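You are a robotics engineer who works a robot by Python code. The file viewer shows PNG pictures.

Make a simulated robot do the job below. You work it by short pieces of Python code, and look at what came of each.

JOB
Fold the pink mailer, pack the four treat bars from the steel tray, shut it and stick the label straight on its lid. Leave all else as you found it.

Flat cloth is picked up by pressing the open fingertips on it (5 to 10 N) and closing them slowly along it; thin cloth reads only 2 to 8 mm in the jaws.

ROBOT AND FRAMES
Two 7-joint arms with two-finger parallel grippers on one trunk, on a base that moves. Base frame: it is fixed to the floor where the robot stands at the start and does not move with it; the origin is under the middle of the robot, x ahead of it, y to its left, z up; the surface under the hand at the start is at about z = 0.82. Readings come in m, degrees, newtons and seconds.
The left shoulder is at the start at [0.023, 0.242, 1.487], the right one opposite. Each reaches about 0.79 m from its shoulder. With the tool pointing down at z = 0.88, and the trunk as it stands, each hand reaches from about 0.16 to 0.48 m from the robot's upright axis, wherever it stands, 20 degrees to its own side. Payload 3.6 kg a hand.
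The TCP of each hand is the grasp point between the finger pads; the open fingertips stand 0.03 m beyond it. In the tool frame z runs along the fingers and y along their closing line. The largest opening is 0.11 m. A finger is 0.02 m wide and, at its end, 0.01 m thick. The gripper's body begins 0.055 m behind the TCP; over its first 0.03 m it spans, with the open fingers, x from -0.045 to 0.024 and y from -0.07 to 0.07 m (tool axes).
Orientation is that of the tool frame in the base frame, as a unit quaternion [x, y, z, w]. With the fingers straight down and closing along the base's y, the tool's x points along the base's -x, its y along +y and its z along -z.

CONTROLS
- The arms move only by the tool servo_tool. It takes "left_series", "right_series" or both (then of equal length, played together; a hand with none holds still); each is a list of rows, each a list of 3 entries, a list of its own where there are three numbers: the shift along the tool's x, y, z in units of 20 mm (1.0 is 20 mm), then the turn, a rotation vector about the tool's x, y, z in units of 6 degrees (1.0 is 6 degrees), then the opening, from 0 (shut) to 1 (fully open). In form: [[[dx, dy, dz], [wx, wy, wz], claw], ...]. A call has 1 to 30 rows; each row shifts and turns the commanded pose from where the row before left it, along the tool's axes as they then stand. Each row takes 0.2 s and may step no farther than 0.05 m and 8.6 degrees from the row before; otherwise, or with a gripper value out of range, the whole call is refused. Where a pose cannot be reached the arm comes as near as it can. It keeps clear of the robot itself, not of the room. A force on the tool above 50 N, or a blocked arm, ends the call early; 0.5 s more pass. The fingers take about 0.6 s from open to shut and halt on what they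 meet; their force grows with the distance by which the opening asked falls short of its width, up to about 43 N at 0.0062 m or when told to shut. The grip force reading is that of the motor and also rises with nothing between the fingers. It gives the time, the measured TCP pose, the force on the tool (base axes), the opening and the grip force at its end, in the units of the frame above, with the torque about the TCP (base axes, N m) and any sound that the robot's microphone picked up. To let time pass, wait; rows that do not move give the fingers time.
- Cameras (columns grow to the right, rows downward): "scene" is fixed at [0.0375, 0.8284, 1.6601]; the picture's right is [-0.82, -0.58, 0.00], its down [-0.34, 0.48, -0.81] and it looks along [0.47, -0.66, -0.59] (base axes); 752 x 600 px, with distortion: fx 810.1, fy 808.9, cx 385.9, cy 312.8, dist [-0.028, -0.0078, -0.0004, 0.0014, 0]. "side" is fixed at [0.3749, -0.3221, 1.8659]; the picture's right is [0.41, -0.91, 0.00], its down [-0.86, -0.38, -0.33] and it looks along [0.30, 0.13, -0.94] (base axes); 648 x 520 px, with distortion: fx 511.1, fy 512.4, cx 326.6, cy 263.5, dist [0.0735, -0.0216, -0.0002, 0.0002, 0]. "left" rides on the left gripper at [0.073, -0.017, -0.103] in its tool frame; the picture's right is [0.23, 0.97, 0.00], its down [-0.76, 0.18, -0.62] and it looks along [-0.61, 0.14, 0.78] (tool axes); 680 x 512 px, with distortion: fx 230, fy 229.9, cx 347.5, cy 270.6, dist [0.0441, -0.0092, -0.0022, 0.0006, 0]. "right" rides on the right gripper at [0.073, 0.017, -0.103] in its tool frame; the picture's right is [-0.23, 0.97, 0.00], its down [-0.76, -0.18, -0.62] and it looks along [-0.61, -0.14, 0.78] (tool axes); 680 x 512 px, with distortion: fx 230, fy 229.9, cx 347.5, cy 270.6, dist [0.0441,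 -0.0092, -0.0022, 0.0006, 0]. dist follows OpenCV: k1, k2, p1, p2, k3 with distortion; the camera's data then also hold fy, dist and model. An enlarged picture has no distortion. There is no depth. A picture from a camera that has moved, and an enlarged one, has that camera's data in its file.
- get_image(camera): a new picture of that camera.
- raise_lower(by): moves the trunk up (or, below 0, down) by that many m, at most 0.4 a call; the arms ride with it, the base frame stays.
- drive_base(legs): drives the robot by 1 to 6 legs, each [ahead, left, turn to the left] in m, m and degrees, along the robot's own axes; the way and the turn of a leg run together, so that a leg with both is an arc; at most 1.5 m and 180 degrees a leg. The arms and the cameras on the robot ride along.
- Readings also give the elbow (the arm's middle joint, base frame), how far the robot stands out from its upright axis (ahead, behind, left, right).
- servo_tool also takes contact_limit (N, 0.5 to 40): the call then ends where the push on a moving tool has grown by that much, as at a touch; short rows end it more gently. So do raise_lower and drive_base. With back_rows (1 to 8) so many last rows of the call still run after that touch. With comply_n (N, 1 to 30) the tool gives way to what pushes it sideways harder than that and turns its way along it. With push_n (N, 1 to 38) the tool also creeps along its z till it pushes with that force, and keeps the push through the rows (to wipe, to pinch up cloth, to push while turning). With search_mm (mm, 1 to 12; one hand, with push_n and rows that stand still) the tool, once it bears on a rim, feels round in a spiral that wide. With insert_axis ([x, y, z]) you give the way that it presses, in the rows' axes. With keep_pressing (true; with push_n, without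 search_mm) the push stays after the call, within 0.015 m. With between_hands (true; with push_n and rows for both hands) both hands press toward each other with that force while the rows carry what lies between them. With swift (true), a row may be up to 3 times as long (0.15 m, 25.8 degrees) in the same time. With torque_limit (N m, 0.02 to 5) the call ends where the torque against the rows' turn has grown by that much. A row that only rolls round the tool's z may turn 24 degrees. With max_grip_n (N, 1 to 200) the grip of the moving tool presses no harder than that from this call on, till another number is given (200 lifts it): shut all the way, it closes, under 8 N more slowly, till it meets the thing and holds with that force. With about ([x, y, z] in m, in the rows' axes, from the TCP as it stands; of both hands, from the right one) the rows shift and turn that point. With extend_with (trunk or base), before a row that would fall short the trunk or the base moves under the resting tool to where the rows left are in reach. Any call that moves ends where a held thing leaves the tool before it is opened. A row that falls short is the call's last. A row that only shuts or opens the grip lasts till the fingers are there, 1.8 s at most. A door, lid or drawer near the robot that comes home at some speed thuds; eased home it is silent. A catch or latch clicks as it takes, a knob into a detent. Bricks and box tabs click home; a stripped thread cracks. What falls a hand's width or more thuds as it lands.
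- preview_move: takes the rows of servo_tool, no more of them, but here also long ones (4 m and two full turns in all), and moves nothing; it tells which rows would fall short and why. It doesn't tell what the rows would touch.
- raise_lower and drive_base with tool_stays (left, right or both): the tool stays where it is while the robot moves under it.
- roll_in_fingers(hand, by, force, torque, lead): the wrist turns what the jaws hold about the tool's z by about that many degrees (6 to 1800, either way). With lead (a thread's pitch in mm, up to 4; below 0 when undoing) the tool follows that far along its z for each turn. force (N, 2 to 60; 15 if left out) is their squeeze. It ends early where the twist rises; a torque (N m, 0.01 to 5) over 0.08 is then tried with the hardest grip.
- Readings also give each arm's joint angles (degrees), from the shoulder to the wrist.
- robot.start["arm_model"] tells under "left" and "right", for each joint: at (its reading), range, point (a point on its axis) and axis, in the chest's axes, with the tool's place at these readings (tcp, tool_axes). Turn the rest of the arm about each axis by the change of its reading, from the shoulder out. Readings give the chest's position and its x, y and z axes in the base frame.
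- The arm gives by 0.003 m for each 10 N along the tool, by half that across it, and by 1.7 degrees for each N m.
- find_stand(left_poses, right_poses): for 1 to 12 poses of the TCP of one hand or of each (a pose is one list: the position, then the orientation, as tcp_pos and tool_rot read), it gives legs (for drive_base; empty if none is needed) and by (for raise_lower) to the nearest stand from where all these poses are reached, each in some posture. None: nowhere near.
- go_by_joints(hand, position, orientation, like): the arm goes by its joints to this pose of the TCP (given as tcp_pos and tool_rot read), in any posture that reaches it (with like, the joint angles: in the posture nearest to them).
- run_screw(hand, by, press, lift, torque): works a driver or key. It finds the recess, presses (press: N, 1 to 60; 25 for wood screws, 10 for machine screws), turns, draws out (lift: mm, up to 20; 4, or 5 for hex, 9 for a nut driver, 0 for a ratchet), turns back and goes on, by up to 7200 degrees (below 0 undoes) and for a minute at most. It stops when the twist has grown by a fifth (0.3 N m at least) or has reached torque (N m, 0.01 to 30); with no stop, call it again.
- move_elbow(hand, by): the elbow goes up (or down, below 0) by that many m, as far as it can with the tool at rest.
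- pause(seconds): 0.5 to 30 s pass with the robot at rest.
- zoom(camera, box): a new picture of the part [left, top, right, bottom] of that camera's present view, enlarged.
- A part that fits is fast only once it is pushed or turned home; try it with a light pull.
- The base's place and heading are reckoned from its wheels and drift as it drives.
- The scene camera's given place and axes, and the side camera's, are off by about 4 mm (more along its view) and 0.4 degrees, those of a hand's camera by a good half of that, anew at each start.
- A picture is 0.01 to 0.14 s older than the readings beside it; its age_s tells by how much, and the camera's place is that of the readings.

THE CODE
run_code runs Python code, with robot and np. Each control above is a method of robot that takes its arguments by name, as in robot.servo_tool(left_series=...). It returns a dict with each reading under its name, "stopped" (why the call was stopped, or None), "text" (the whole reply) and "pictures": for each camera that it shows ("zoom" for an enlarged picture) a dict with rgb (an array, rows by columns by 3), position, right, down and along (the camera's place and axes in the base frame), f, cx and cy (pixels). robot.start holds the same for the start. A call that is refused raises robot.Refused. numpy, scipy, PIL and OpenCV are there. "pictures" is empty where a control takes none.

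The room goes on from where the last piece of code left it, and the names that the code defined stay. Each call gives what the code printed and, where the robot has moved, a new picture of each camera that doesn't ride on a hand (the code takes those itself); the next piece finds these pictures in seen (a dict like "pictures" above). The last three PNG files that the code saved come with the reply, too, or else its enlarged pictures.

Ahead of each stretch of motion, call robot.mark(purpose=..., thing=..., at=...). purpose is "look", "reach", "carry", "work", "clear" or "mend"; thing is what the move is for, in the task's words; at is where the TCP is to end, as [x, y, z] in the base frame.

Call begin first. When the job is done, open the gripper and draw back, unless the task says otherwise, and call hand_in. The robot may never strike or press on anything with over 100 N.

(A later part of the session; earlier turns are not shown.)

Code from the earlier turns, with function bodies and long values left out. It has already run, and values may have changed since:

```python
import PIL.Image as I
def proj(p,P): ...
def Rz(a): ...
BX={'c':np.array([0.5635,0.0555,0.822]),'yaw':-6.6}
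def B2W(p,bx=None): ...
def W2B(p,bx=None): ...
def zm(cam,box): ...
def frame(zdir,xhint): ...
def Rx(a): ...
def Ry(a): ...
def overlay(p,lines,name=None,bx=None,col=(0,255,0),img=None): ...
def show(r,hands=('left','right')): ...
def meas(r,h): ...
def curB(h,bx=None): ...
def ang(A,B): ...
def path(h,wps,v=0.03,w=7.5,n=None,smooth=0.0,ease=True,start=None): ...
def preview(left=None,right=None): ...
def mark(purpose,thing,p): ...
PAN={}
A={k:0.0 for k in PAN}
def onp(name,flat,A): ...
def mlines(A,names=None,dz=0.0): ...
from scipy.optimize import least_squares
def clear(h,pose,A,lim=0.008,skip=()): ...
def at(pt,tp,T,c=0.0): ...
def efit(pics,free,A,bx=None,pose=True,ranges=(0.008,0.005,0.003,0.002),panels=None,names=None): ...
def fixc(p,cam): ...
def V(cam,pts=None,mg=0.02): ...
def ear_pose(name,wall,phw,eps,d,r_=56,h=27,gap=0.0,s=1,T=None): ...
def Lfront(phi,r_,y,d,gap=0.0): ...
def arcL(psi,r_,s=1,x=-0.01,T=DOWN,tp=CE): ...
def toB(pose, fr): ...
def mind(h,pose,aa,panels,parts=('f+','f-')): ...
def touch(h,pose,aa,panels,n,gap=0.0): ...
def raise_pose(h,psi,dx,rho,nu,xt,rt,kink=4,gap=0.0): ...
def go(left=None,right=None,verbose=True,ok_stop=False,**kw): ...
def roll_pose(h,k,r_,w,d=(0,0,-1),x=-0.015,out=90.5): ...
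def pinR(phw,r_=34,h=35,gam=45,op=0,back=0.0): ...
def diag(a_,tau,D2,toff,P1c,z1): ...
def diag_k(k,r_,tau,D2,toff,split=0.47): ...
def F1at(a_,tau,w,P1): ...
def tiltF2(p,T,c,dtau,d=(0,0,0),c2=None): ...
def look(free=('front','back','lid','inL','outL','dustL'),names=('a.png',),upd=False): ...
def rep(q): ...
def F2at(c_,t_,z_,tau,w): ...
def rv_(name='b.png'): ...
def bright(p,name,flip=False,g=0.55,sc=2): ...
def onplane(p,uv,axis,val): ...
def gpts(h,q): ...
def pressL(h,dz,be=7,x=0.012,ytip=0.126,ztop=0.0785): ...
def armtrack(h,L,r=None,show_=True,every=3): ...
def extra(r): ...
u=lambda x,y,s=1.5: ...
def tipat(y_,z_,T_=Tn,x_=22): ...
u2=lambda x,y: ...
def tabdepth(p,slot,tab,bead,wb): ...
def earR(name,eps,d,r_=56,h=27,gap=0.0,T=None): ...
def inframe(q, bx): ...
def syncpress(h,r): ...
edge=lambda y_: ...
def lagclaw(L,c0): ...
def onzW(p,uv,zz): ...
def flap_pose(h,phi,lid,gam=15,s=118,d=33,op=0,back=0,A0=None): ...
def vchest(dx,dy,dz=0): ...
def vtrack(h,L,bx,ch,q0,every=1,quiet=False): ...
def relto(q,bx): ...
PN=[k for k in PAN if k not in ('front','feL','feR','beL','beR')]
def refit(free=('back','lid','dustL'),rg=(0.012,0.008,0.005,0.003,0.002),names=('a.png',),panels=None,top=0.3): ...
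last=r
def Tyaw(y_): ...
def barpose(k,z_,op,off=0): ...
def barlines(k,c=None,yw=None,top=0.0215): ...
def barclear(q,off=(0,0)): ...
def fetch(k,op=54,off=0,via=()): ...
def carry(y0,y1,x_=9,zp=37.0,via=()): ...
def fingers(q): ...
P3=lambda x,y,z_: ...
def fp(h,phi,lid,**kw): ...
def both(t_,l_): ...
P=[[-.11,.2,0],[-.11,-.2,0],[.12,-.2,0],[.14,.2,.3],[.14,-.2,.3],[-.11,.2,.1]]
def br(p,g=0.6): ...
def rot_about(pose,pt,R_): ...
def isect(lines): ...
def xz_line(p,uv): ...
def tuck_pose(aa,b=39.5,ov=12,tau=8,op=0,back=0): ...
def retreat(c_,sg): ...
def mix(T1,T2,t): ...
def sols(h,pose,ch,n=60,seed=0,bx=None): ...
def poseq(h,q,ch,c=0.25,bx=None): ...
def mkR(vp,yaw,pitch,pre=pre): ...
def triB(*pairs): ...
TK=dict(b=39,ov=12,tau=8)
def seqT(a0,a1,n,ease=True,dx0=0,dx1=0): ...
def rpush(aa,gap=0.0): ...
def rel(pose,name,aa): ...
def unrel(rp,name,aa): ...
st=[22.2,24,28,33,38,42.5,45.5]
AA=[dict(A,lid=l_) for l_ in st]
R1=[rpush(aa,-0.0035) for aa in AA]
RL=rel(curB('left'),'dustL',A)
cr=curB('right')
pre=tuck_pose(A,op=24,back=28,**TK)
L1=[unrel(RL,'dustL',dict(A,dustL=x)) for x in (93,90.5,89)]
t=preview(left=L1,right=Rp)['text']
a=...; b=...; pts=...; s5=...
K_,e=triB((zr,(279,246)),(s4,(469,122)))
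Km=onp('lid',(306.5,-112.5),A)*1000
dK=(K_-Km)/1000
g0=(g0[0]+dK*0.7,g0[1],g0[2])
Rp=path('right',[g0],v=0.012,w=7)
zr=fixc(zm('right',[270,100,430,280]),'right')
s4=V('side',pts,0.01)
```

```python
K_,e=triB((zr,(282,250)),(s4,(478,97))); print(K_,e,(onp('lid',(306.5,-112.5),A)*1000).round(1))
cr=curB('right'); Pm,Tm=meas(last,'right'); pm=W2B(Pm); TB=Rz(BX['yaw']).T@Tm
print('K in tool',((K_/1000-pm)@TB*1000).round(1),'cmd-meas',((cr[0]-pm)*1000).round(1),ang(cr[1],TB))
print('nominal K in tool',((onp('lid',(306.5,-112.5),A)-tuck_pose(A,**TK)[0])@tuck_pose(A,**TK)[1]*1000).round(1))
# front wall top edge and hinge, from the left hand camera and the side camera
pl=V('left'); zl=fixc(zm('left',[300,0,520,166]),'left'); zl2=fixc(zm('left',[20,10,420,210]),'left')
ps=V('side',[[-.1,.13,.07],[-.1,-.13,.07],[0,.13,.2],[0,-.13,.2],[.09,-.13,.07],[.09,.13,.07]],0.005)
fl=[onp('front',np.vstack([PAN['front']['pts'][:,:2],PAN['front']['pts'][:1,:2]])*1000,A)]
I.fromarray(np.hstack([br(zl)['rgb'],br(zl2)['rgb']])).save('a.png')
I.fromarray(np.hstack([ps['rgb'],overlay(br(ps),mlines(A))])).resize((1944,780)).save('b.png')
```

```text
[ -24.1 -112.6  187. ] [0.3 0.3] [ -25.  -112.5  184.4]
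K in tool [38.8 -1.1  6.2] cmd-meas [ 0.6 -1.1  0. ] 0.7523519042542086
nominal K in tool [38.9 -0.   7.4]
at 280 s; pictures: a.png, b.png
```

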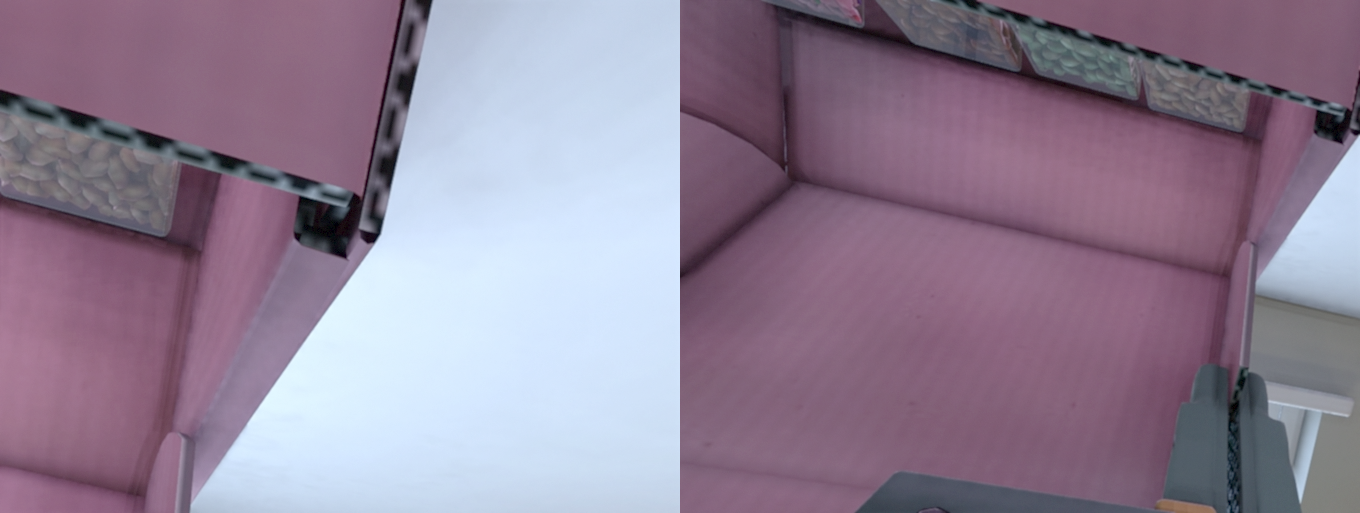

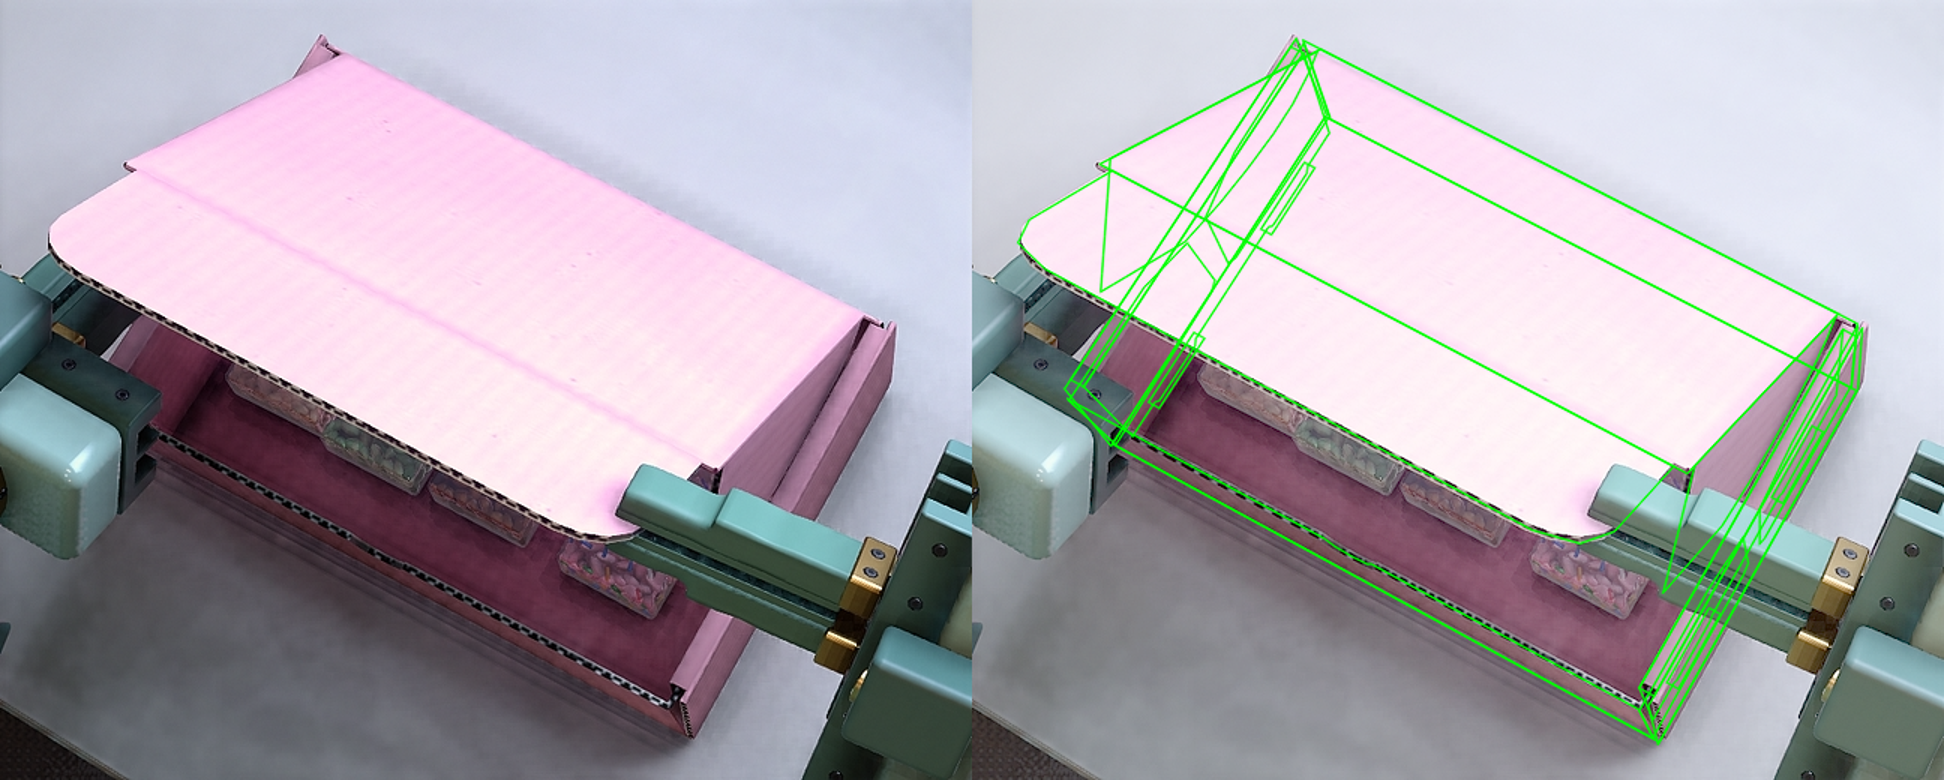

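```python
A.update(back=90.0,lid=42.35)
tot=180-np.degrees(np.arctan2(-TB[2,0],TB[0,0])); A['tuck']=tot-A['back']-A['lid']; print(A['tuck'],(onp('lid',(306.5,-112.5),A)*1000).round(1))
RR=rel(curB('right'),'tuck',A); print((RR[0]*1000).round(1),RR[1].round(3))
def rt(l_,tk,dx=0):
    p,T,c=unrel(RR,'tuck',dict(A,lid=l_,tuck=tk)); return (p+[dx/1000,0,0],T,0.0)
cl=curB('left'); wl=retreat(cl,1); wl=[(w_[0]-[0,.005,0],w_[1],20/110) for w_ in wl]
Tv=frame([0.06,0,-1],[-1,0,0])
hovL=at([-0.036,0.02,0.153],[0,0,.03],Tv,0.0)
La=[(cl[0],cl[1],20/110)]+path('left',[wl[1],(wl[1][0]+[0.002,0.062,0.008],mix(cl[1],Tv,0.15),20/110),(np.array([-0.06,0.15,0.245]),mix(cl[1],Tv,0.7),0),(np.array([-0.042,0.06,0.225]),Tv,0),hovL],v=0.022,w=7,smooth=0.9,start=wl[0],n=21)
n=17; w_=np.ones(n); w_[0]=w_[-1]=0.5; u=np.cumsum(w_)/w_.sum()
l0,t0=A['lid'],A['tuck']; l1,t1=61,98
st=[]
for t in u:
    tt=t*((l1-l0)+(t1-t0)); f=np.clip((t-0.35)/0.65,0,1)**1.3; l_=l0+(l1-l0)*f
    st.append((l_,t0+tt-(l_-l0),5*np.clip((t-0.6)/0.4,0,1)))
st=[(l0,t0,0)]*5+st
Ra=[rt(*s) for s in st]
worst=99
for i,(s,l_,q) in enumerate(zip(st,La,Ra)):
    aa=dict(A,lid=s[0],tuck=s[1]); c1=clear('left',l_,aa,0.02); c2={k:v for k,v in clear('right',rt(s[0],s[1]),aa,0.008).items() if 'tuck' not in k}
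    print(i,np.round(s,1),(l_[0]*1000).round(0),c1,c2)
print(len(La),len(Ra)); t=preview(left=La,right=Ra)['text']
```

```text
4.843616442349678 [ -24.2 -112.5  186.8]
[ 343.7 -125.2    0.5] [[-0.99   0.013  0.139]
 [ 0.139  0.     0.99 ]
 [ 0.013  1.    -0.002]]
0 [42.4  4.8  0. ] [-47. 116. 143.] {'f+/dustL': np.float64(11.1), 'f-/dustL': np.float64(6.1), 'body/tuck': np.float64(19.8)} {}
1 [42.4  4.8  0. ] [-55. 116. 147.] {'f+/dustL': np.float64(11.4), 'f-/dustL': np.float64(5.9)} {}
2 [42.4  4.8  0. ] [-71. 117. 155.] {'f+/dustL': np.float64(12.6), 'f-/dustL': np.float64(5.4)} {}
3 [42.4  4.8  0. ] [-81. 125. 160.] {'f-/dustL': np.float64(13.9)} {}
4 [42.4  4.8  0. ] [-84. 138. 164.] {'f-/dustL': np.float64(18.7)} {}
5 [42.4  8.3  0. ] [-83. 156. 166.] {} {}
6 [42.4 15.3  0. ] [-82. 170. 171.] {} {}
7 [42.4 22.3  0. ] [-80. 175. 179.] {} {}
8 [42.4 29.3  0. ] [-76. 171. 192.] {} {}
9 [42.4 36.3  0. ] [-72. 166. 205.] {} {}
10 [42.4 43.3  0. ] [-68. 161. 218.] {} {}
11 [43.1 49.5  0. ] [-64. 155. 231.] {} {}
12 [44.4 55.2  0. ] [-60. 147. 239.] {} {}
13 [45.9 60.7  0. ] [-57. 134. 241.] {} {}
14 [47.6 66.   0. ] [-53. 117. 238.] {} {}
15 [49.4 71.2  0.7] [-50.  99. 234.] {} {}
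16 [51.3 76.3  1.5] [-46.  82. 230.] {} {}
17 [53.3 81.3  2.3] [-43.  66. 224.] {} {'f+/dustR': np.float64(5.8)}
18 [55.4 86.1  3. ] [-41.  51. 215.] {} {'f+/dustR': np.float64(3.1)}
19 [57.6 90.9  3.8] [-40.  39. 203.] {'f+/lid': np.float64(15.2), 'f+/tuck': np.float64(16.1), 'f-/lid': np.float64(15.2), 'f-/tuck': np.float64(16.1)} {'f+/dustR': np.float64(0.4)}
20 [59.8 95.7  4.6] [-38.  26. 189.] {'f+/lid': np.float64(9.4), 'f+/tuck': np.float64(10.8), 'f-/lid': np.float64(9.4), 'f-/tuck': np.float64(10.8)} {'f+/dustR': np.float64(0.0)}
21 [61. 98.  5.] [-38.  20. 183.] {'f+/lid': np.float64(7.1), 'f+/tuck': np.float64(9.4), 'f-/lid': np.float64(7.1), 'f-/tuck': np.float64(9.4)} {'f+/dustR': np.float64(0.0)}
22 22
every row is in reach
at 280 s; pictures: scene, side
```

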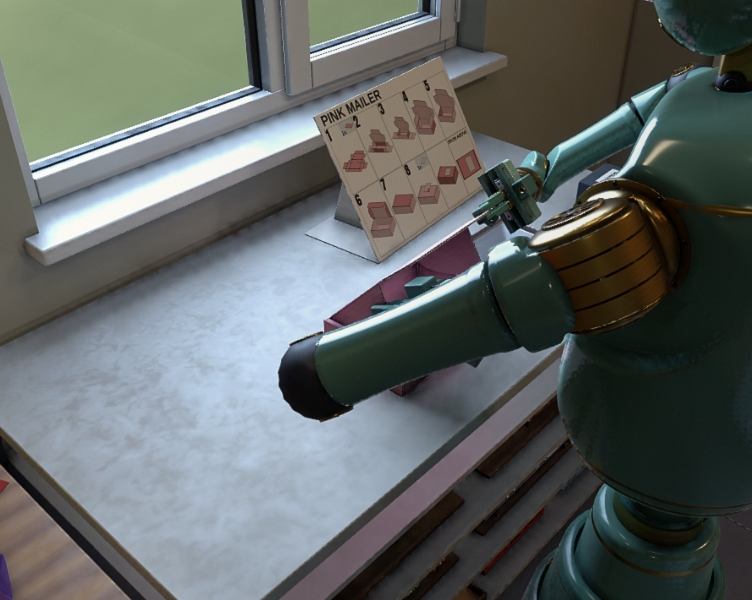

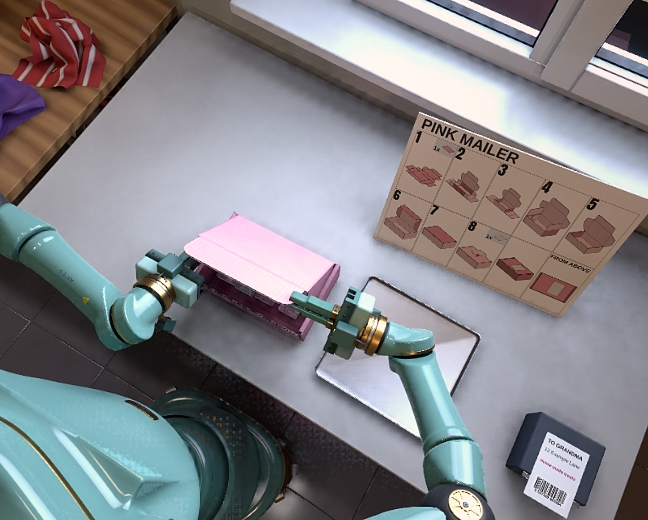

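```python
l1,t1=60.5,96
st=[]
for t in u:
    tt=t*((l1-l0)+(t1-t0)); f=np.clip((t-0.35)/0.65,0,1)**1.3; l_=l0+(l1-l0)*f
    st.append((l_,t0+tt-(l_-l0),5*np.clip((t-0.6)/0.4,0,1)))
st=[(l0,t0,0)]*5+st
Ra=[rt(*s) for s in st]
hovL=at([-0.036,0.02,0.160],[0,0,.03],Tv,0.0)
La=[(cl[0],cl[1],20/110)]+path('left',[wl[1],(wl[1][0]+[0.002,0.062,0.008],mix(cl[1],Tv,0.15),20/110),(np.array([-0.06,0.15,0.245]),mix(cl[1],Tv,0.7),0),(np.array([-0.042,0.06,0.232]),Tv,0),hovL],v=0.022,w=7,smooth=0.9,start=wl[0],n=21)
mark('work','tuck flap and lid of the mailer',Ra[-1][0])
r=go(left=La,right=Ra); extra(r)
A.update(back=87,lid=63.5,tuck=96)
pl=V('left'); pr=V('right'); ps=V('side',P,0.01); pc=V('scene',P,0.01)
I.fromarray(np.hstack([br(pl)['rgb'],overlay(br(pl),mlines(A))])).save('a.png')
I.fromarray(np.hstack([br(pr)['rgb'],overlay(br(pr),mlines(A))])).save('b.png')
I.fromarray(np.hstack([ps['rgb'],overlay(br(ps),mlines(A))])).save('c.png')
```

```text
t 285.2 stopped: None
  left B [-34.7  18.4 191. ] F [ 0.77  0.36 -0.4 ] M [0.018 0.022 0.01 ] w 0.0 ff 33.6 q [76.7, 11.6, -80.9, 94.3, 109.2, -118.6, 122.2]
  right B [ -63.2 -125.6  113.3] F [-0.69 -0.16 -0.1 ] M [-0.182  0.266 -0.03 ] w 0.0016 ff 43.4 q [53.0, 48.4, -85.9, 79.1, -33.3, 69.7, -116.6]
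  >> left joints allow a turn about the tool's z of: [310.0, -50.0]
  >> right joints allow a turn about the tool's z of: [320.0, -60.0]
  >> stops so far: 1, the hardest at 76 N
['stops so far: 1, the hardest at 76 N']
at 285 s; pictures: scene, side, a.png, b.png, c.png
```

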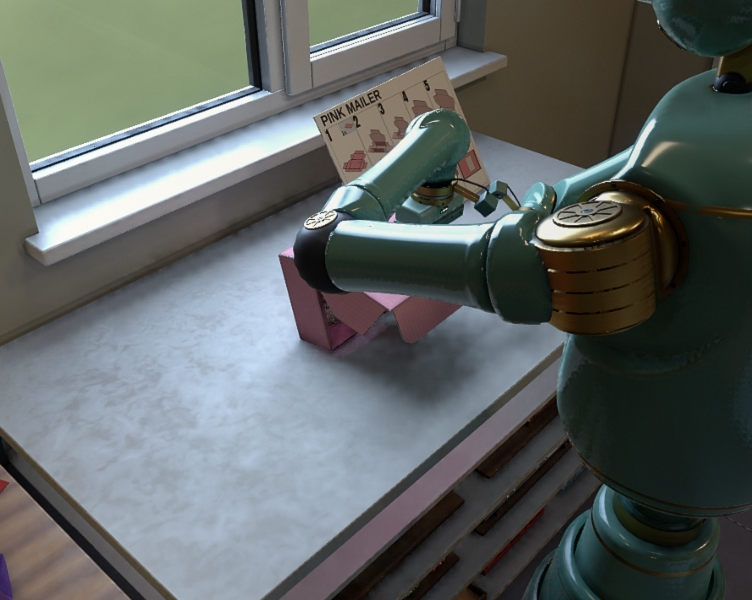

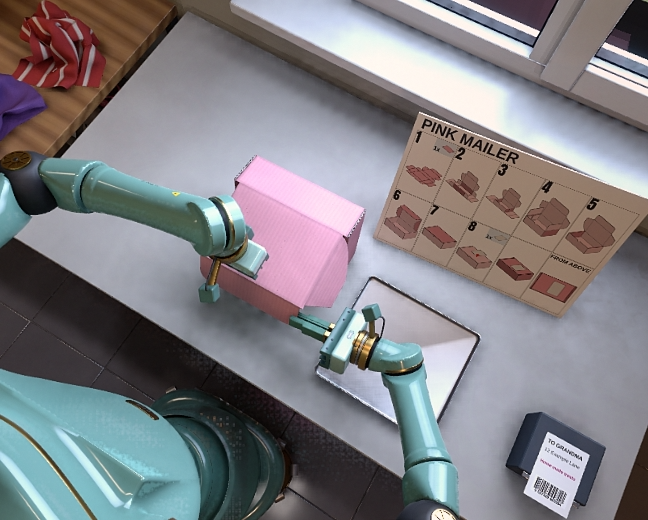

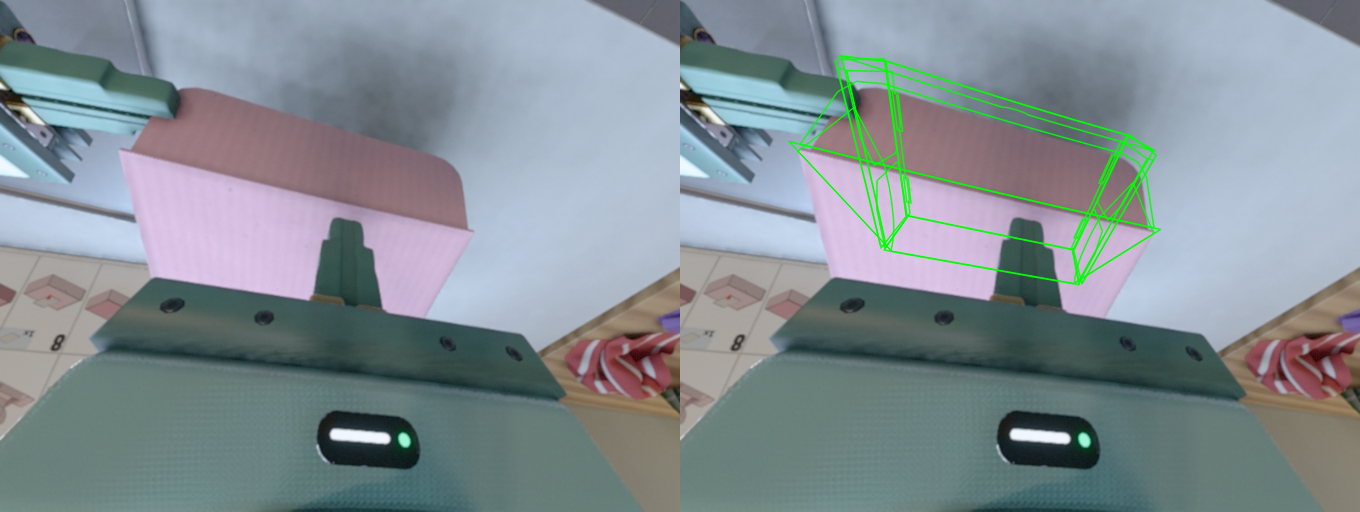

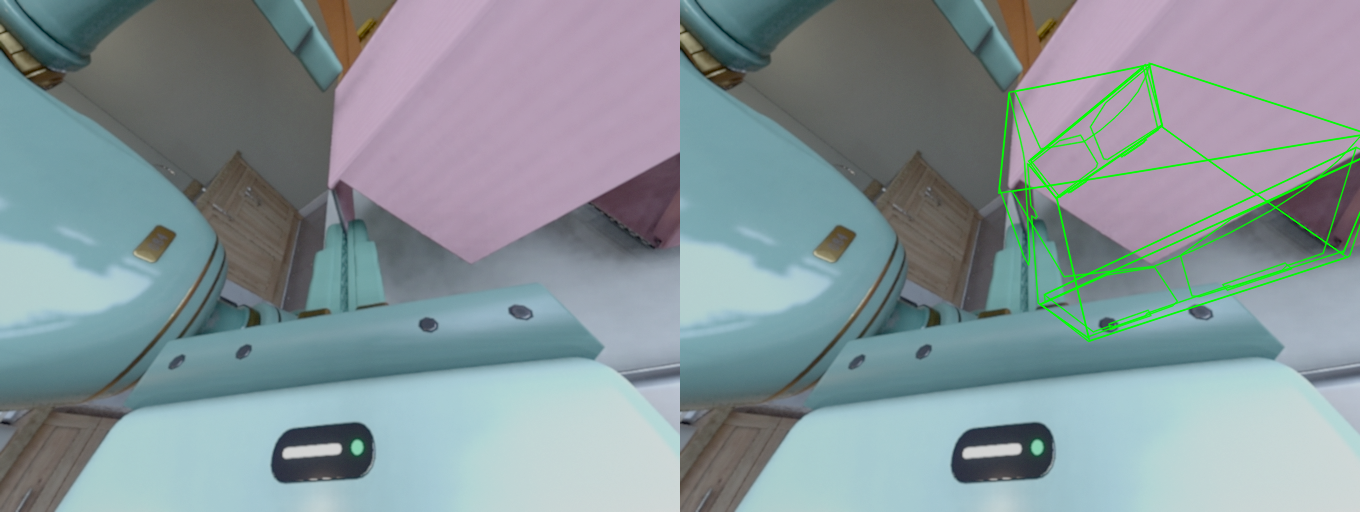

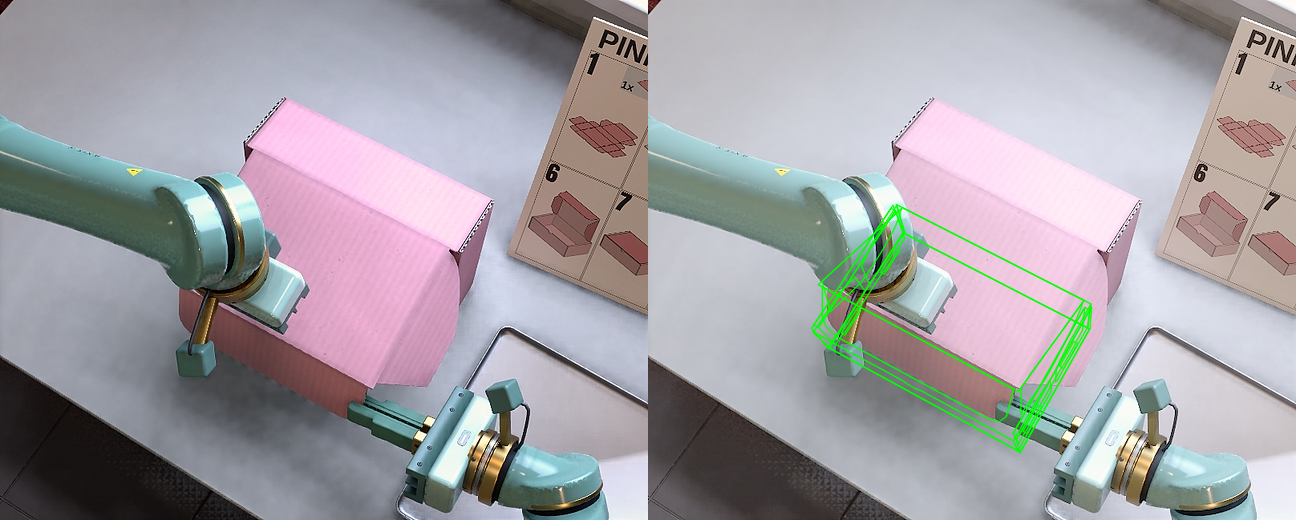

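```python
Pb=[[-.1,.16,0],[-.1,-.16,0],[.2,.16,0],[.2,-.16,0],[.2,.16,.2],[.2,-.16,.2],[-.1,.16,.16]]
pc=V('scene',Pb,0.005); ps=V('side',Pb,0.005)
pc2=V('scene',[[.0,.13,0],[.18,.13,0],[.18,.13,.1],[0.0,.0,0],[.1,0,0.05]],0.005)
pr=V('right'); zr=fixc(zm('right',[480,100,680,290]),'right')
I.fromarray(np.hstack([br(pc,.6)['rgb'],br(pc2,.5)['rgb']])).save('a.png'); I.fromarray(ps['rgb']).resize((1296,1040),I.LANCZOS).save('b.png'); I.fromarray(np.hstack([br(pr,.6)['rgb'],br(zr,.5)['rgb']])).save('c.png')
```

```text
Traceback (most recent call last):
  File "code191", line 5, in <module>
    I.fromarray(np.hstack([br(pc,.6)['rgb'],br(pc2,.5)['rgb']])).save('a.png'); I.fromarray(ps['rgb']).resize((1296,1040),I.LANCZOS).save('b.png'); I.fromarray(np.hstack([br(pr,.6)['rgb'],br(zr,.5)['rgb']])).save('c.png')
                                                                                                                                                                ~~~~~~~~~^^^^^^^^^^^^^^^^^^^^^^^^^^^^^^^^^^^^^
ValueError: all the input array dimensions except for the concatenation axis must match exactly, but along dimension 0, the array at index 0 has size 512 and the array at index 1 has size 513
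at 285 s; pictures: a.png, b.png
```

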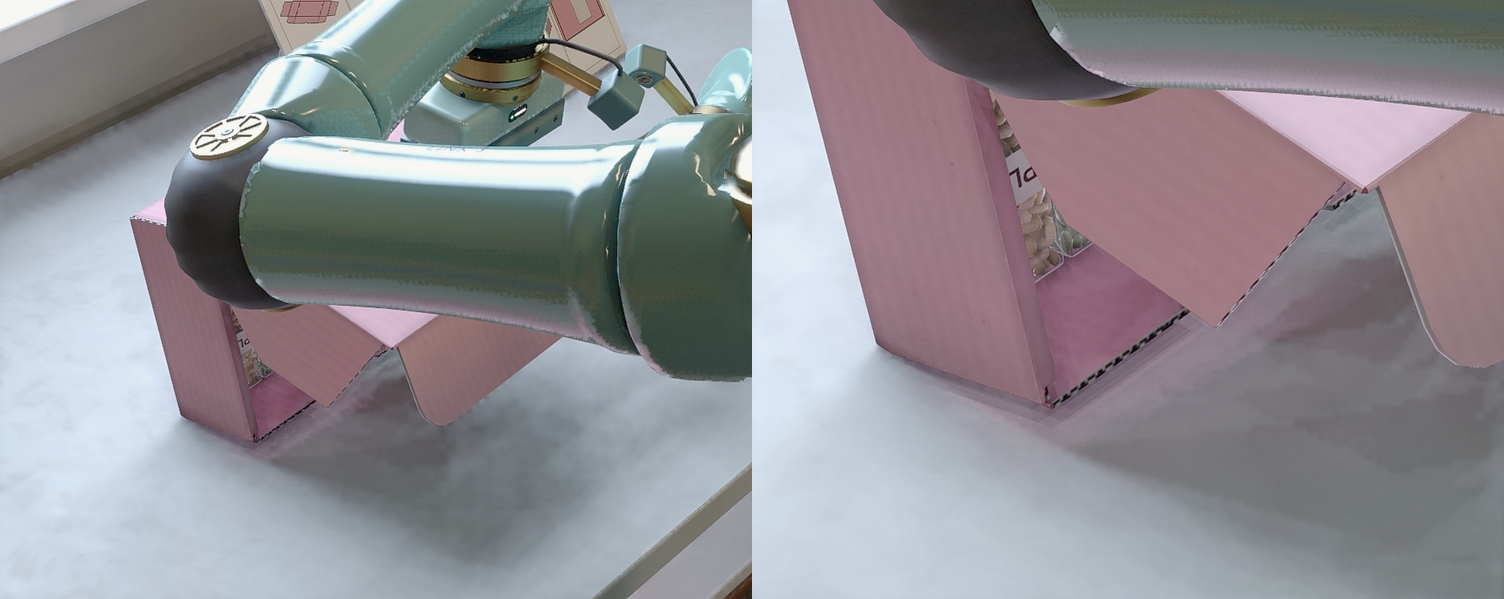

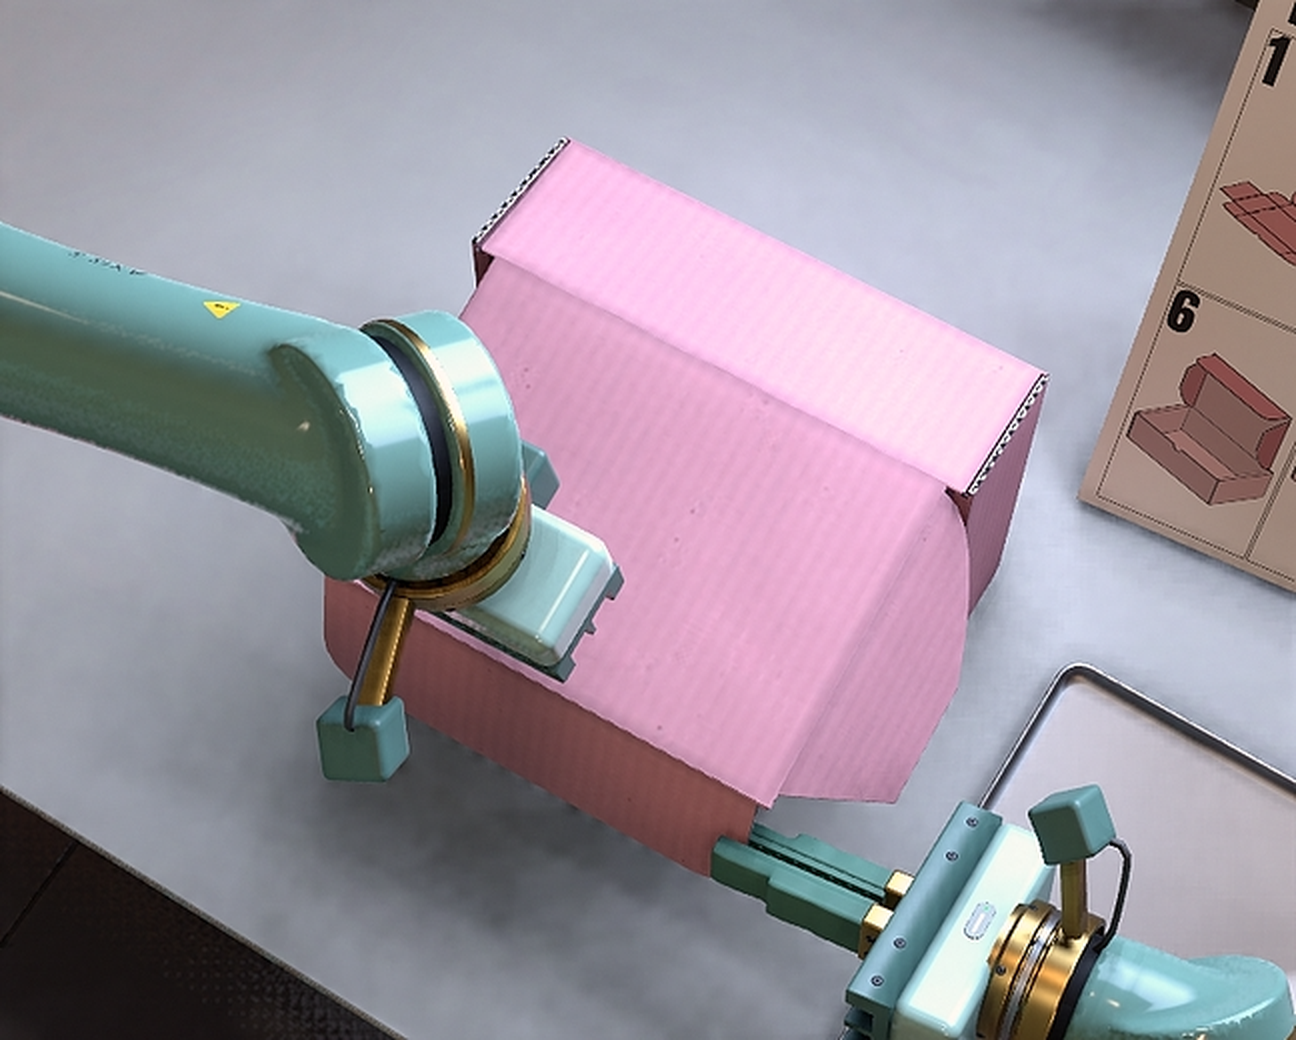

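```python
r=robot.pause(seconds=0.6); last=r; show(r); print([l for l in r['text'].split('\n') if 'mean' in l])
pl=V('left'); pr=V('right'); ps=V('side',Pb,0.005); pc=V('scene',Pb,0.005); pc2=V('scene',[[.0,.13,0],[.18,.13,0],[.18,.13,.1],[0.0,.0,0],[.1,0,0.05]],0.005)
obs=[(ps,'back',(79.5,120.5),(284.5,70)),(ps,'back',(79.5,-120.5),(521,187.5)),(ps,'back',(152.5,120.5),(241,123)),(ps,'back',(152.5,-120.5),(482,248)),
     (ps,'lid',(306.5,-112.5),(385,404)),(ps,'dustR',(277,-176),(447,401)),(pl,'lid',(306.5,-112.5),(120,151)),(pl,'lid',(306.5,112.5),(472,231)),
     (pc2,'lid',(306.5,112.5),(613,190)),(pc2,'dustL',(277,176),(464,326)),(pc2,'front',(-151.5,120.5),(299,406)),(pc2,'base',(-79,123),(125,343)),(pc,'base',(79.5,123),(131,218)),
     (pr,'lid',(306.5,-112.5),(330,187)),(pr,'dustR',(277,-176),(472,263)),(pr,'front',(-151.5,-120.5),(655,246))]
def mkA(x):
    R0=Rz(x[5])@Rx(x[4])@Ry(-x[3]); return dict(A,R0=R0,t0=np.array(x[:3])/1000,back=x[6],lid=x[7],dustL=x[8],dustR=x[9])
def res(x):
    aa=mkA(x); o=[]
    for p,k,f,uv in obs:
        W=B2W(onp(k,f,aa)); o+=list((proj(p,W[None])[0]-uv)*((W-p['position'])@p['along'])/p['f']*1000)
    return np.array(o+[(x[6]-88.5)*0.5])
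s=least_squares(res,[165,0,80,87,0,0,89,10,55,55],loss='soft_l1',f_scale=1.5); X=s.x; print(X.round(1),np.abs(res(X)).round(1))
At=mkA(X)
Pm,Tm=meas(last,'right'); TB=Rz(BX['yaw']).T@Tm; tdir=180-np.degrees(np.arctan2(-TB[2,0],TB[0,0])); At['tuck']=tdir-X[3]-X[6]-X[7]; print('tuck',At['tuck'])
for nm,k,f in [('F L','base',(-79,123)),('F R','base',(-79,-123)),('front top L','front',(-151.5,120.5)),('front top R','front',(-151.5,-120.5)),('H','back',(152.5,0)),('K R','lid',(306.5,-112.5)),('K L','lid',(306.5,112.5))]: print(nm,(onp(k,f,At)*1000).round(1))
I.fromarray(np.hstack([overlay(br(pc),mlines(At)),overlay(br(pc2),mlines(At))])).save('a.png'); overlay(br(ps),mlines(At),'b.png'); bright(pr,'c.png')
```

```text
t 285.8 stopped: None
  left B [-34.7  18.6 191. ] F [ 0.81 -0.04 -0.9 ] M [-0.028 -0.032 -0.03 ] w 0.0 ff 32.9 q [76.7, 11.6, -80.9, 94.3, 109.2, -118.6, 122.2]
  right B [ -63.4 -125.2  113.3] F [-0.87 -0.47 -0.1 ] M [-0.179  0.226 -0.04 ] w 0.0016 ff 42.8 q [53.0, 48.4, -85.9, 79.2, -33.2, 69.7, -116.6]
['left_mean force: [0.28, 0.1, 0.03]', 'right_mean force: [0.13, -0.19, 0.02]']
[161.5  -3.3  77.1  77.8  -0.9  -0.5  90.6  21.2  73.9  53.6] [0.1 0.7 1.1 1.3 1.4 1.  0.7 1.7 0.4 0.8 0.  1.1 2.4 1.5 1.7 0.4 1.4 0.4 0.4 1.1 1.1 0.8 0.1 0.3 1.  0.1 0.1 2.8 0.7 1.7 0.1 2.6 1. ]
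tuck 56.115389029236994
F L [146.  118.6  -2.1]
F R [ 143.7 -127.4    1.8]
front top L [ 74.4 116.9   9.8]
front top R [  72.2 -124.    13.6]
H [106.8  -1.3 169.4]
K R [ -46.1 -112.8  145.5]
K L [-44.  112.1 141.9]
at 286 s; pictures: scene, side, a.png, b.png, c.png
```

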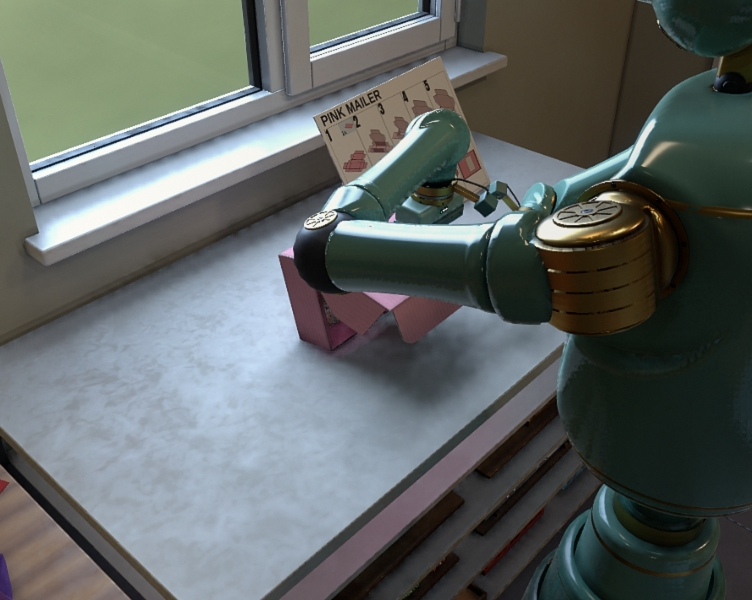

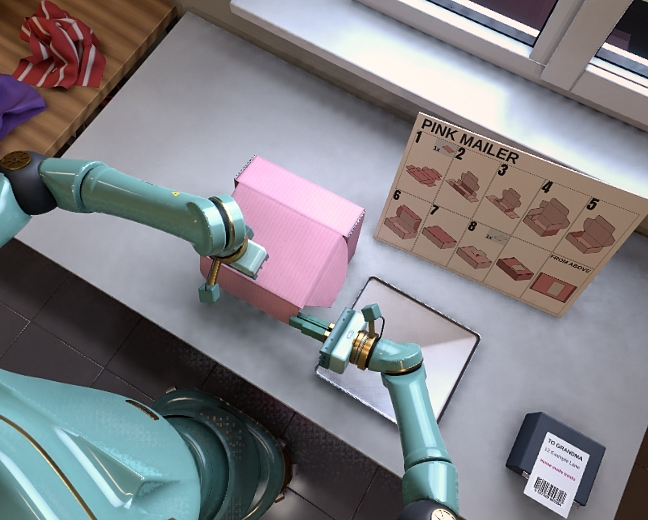

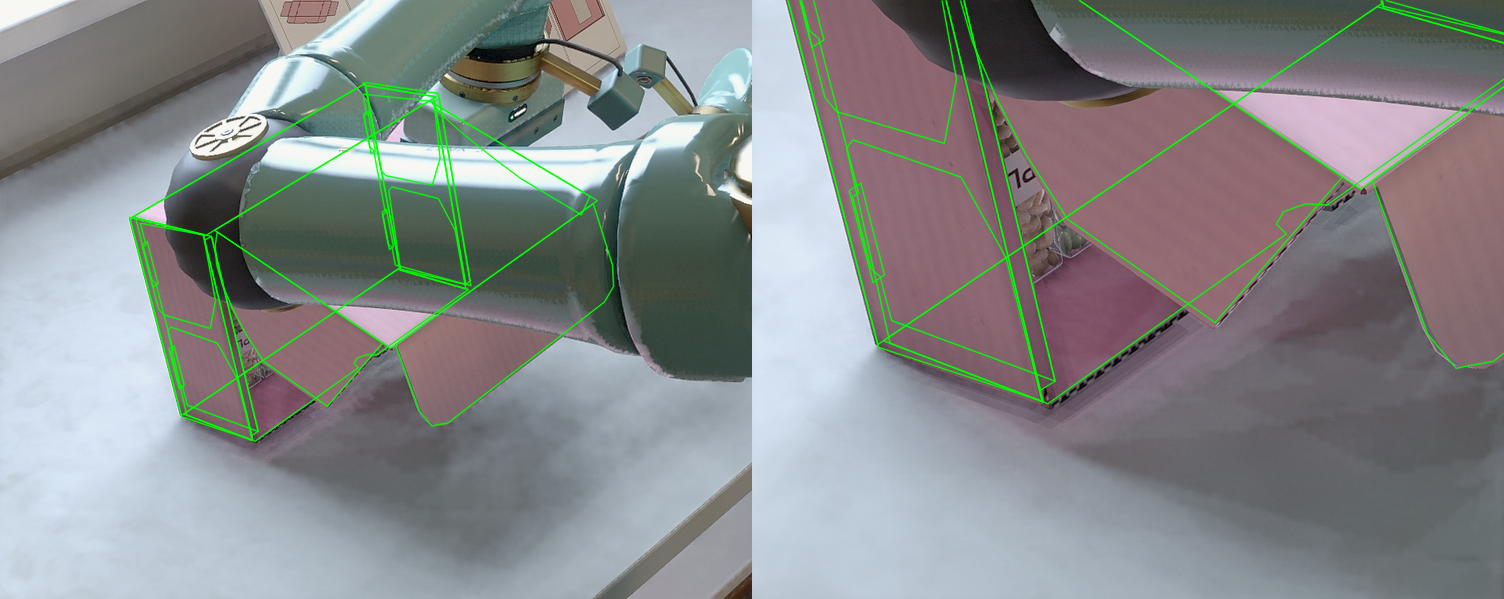

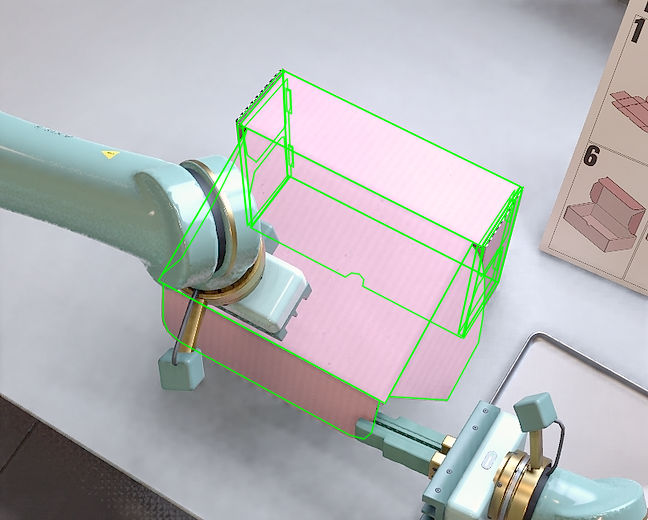

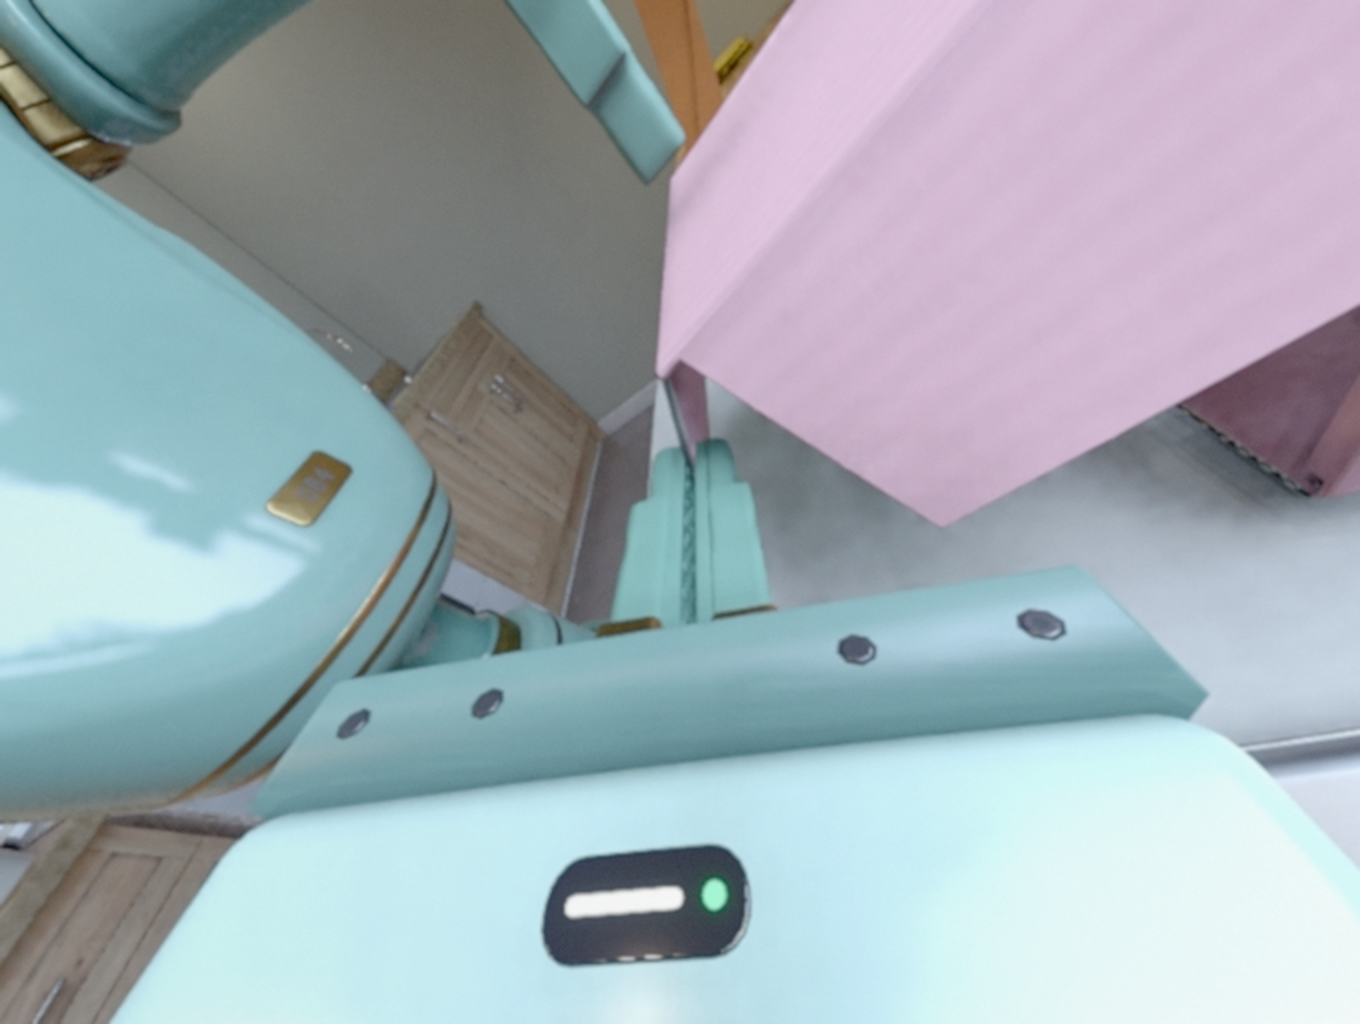

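```python
from scipy.optimize import minimize
def r2(a): a=np.radians(a); return np.array([[np.cos(a),-np.sin(a)],[np.sin(a),np.cos(a)]])
def geom(K,psi,eps):
    H=K-0.154*np.array([np.cos(np.radians(psi)),np.sin(np.radians(psi))]); R=r2(eps); Hb=np.array([.0795,.073])
    f=lambda p:H+R@(np.array(p)-Hb)
    return H,f([-.079,0]),f([.0795,0]),f([-.0825,.073]),f([-.02,.022])
def simq(traj,W,mu,My=0.24,x0=(189.6,77.8),lrest=21,trest=29,kl=0.0085,kt=0.009):
    x=np.array(x0,float); out=[]; prev=geom(traj[0][0],*x)
    for K,td in traj:
        def E(v):
            g=geom(K,*v); lid=v[0]-v[1]-90.5; tk=td-v[0]; e=0
            for d,k in ((lid-lrest,kl),(tk-trest,kt)):
                y=My/k; e+=np.radians(0.5*k*d*d if abs(d)<y else My*(abs(d)-y/2))
            e+=np.radians(0.5*0.15*max(lid-25,0)**2)
            e+=W*g[4][1]+0.3*(g[0][1]+K[1])/2
            for j in (1,2,3):
                e+=0.5*5000*min(g[j][1],0)**2+mu*Nn[j]*np.sqrt((g[j][0]-prev[j][0])**2+1e-9)
            return e*100
        Nn={j:5000*max(-prev[j][1],0) for j in (1,2,3)}
        for it in range(4):
            x=minimize(E,x,method='Nelder-Mead',options=dict(xatol=2e-3,fatol=1e-7,initial_simplex=[x,x+[.5,.3],x+[0,.5]])).x
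            g=geom(K,*x); Nn={j:0.5*Nn[j]+0.5*5000*max(-g[j][1],0) for j in Nn}
        lid=x[0]-x[1]-90.5; tk=td-x[0]
        lrest=np.clip(lrest,lid-My/kl,lid+My/kl); trest=np.clip(trest,tk-My/kt,tk+My/kt)
        prev=g; out.append([x[1],lid,tk,g[1][0]*1000,g[1][1]*1000,Nn[1],trest])
    return np.array(out)
def ktraj(wp,n):
    wp=np.array(wp,float); s=np.r_[0,np.cumsum(np.maximum(np.linalg.norm(np.diff(wp[:,:2],axis=0),axis=1)/14,np.abs(np.diff(wp[:,2]))/6))]
    from scipy.interpolate import PchipInterpolator as PI
    v=PI(s,wp)(np.linspace(0,s[-1],n)); return [(q[:2]/1000,q[2]) for q in v]
WP=[(-45,143.7,245.7),(-24,178,212),(-18,215,186),(-24,250,164),(-30,272,151),(12,254,146),(45,218,140.5)]
tr=ktraj(WP,61)
for W_,mu in [(1.3,.3),(1.3,.7),(2.0,.5),(2.7,.3),(2.7,.7)]:
    o=simq(tr,W_,mu); print(W_,mu); print(o[[0,3,6,12,20,28,36,42,48,54,60]].T.round(1))
print([ (np.round(t[0]*1000),round(t[1])) for t in [tr[i] for i in [0,3,6,12,20,28,36,42,48,54,60]]])
print('card corner',onplane(ps,(540,250),2,0),'tray corner',onplane(ps,(536,333),2,15))
```

```text
1.3 0.3
[[ 77.9  74.3  72.5  69.6  67.8  56.5  27.3  20.4  18.5  12.1   1.1]
 [ 22.2  23.7  23.5  21.3  14.6  14.8  15.7   9.5   9.   12.9  21. ]
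 [ 55.   50.4  45.8  37.3  27.7  20.8  31.   30.6  29.3  28.5  27.8]
 [144.6 140.3 140.3 140.3 140.  101.6 -25.  -75.2 -57.9 -48.3 -52.7]
 [  1.9  -0.1  -0.1  -0.2  -0.2  -0.3  -0.1  15.4   6.2  -0.1  -0.2]
 [  0.3   0.3   0.6   1.    1.1   1.5   0.7   0.    0.    0.3   0.9]
 [ 29.   29.   29.   29.   29.   29.   29.   29.   29.   29.   29. ]]
1.3 0.7
[[ 78.   74.8  72.9  70.   68.2  64.8  48.7  20.4  18.5  12.1   1.6]
 [ 22.2  23.2  23.   20.8  14.1   7.4   8.6   9.5   9.   12.8  21.9]
 [ 55.   50.5  45.8  37.4  27.7  19.9  16.8  30.6  29.3  28.6  26.5]
 [144.7 141.6 141.6 141.6 141.5 127.3  56.7 -75.2 -57.9 -48.6 -48.7]
 [  2.   -0.1  -0.1  -0.2  -0.2  -0.2  -0.2  15.4   6.2  -0.1  -0.2]
 [  0.3   0.3   0.6   1.    1.1   1.    1.    0.    0.    0.3   1. ]
 [ 29.   29.   29.   29.   29.   29.   29.   29.   29.   29.   29. ]]
2.0 0.5
[[ 77.8  75.8  73.9  71.   69.3  66.3  50.1  24.3  20.5  11.    0.6]
 [ 21.6  22.   21.8  19.7  13.    5.8   7.7   4.6   5.5  11.4  20.1]
 [ 55.8  50.7  46.   37.5  27.9  20.   16.3  31.7  30.9  31.2  29.2]
 [144.7 144.7 144.7 144.6 144.6 132.   61.5 -69.  -57.4 -56.8 -56.8]
 [ -0.1  -0.2  -0.2  -0.3  -0.3  -0.3  -0.3   6.1  -0.   -0.1  -0.3]
 [  0.9   0.9   1.2   1.6   1.7   1.6   1.7   0.    0.1   0.6   1.3]
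 [ 29.1  29.1  29.1  29.1  29.1  29.1  29.1  29.1  29.1  29.1  29.1]]
2.7 0.3
[[ 77.8  75.8  73.9  71.   69.3  64.2  33.6  27.1  19.4  10.3  -0. ]
 [ 21.5  21.9  21.7  19.6  12.9   7.9  14.9   1.3   4.6  10.3  18.9]
 [ 55.8  50.8  46.1  37.6  27.9  20.1  25.5  32.1  32.8  32.9  31.1]
 [144.7 144.7 144.7 144.7 144.6 125.4   0.8 -63.2 -64.3 -62.5 -62.5]
 [ -0.3  -0.3  -0.4  -0.5  -0.5  -0.5  -0.4  -0.   -0.1  -0.2  -0.3]
 [  1.5   1.6   1.9   2.3   2.4   2.4   2.2   0.2   0.4   0.9   1.5]
 [ 29.2  29.2  29.2  29.2  29.2  29.2  29.2  29.2  29.2  29.2  29.2]]
2.7 0.7
[[ 77.8  75.8  73.9  71.   69.3  70.5  62.7  39.3  29.4  18.9   8.4]
 [ 21.5  21.9  21.7  19.6  12.9   1.3  -2.4   1.7   8.6  17.2  27.6]
 [ 55.8  50.8  46.1  37.6  27.9  20.3  13.8  19.5  18.8  17.4  14. ]
 [144.7 144.7 144.7 144.7 144.6 144.5 102.7  -4.2  -9.2  -9.4  -9.5]
 [ -0.3  -0.3  -0.4  -0.5  -0.5  -0.4  -0.3  -0.2  -0.3  -0.5  -1.2]
 [  1.5   1.6   1.9   2.3   2.4   1.9   1.7   1.2   1.7   2.3   6. ]
 [ 29.2  29.2  29.2  29.2  29.2  29.2  29.2  29.2  29.2  29.2  29.2]]
[(array([-45., 144.]), 246), (array([-40., 149.]), 239), (array([-35., 156.]), 232), (array([-27., 170.]), 219), (array([-20., 193.]), 201), (array([-18., 220.]), 183), (array([-24., 249.]), 165), (array([-30., 272.]), 151), (array([ -3., 262.]), 147), (array([ 25., 244.]), 144), (array([ 45., 218.]), 140)]
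card corner [ 195.023 -148.614    0.   ] tray corner [ 110.104 -185.733   15.   ]
at 286 s; pictures: none, as the robot has not moved
```

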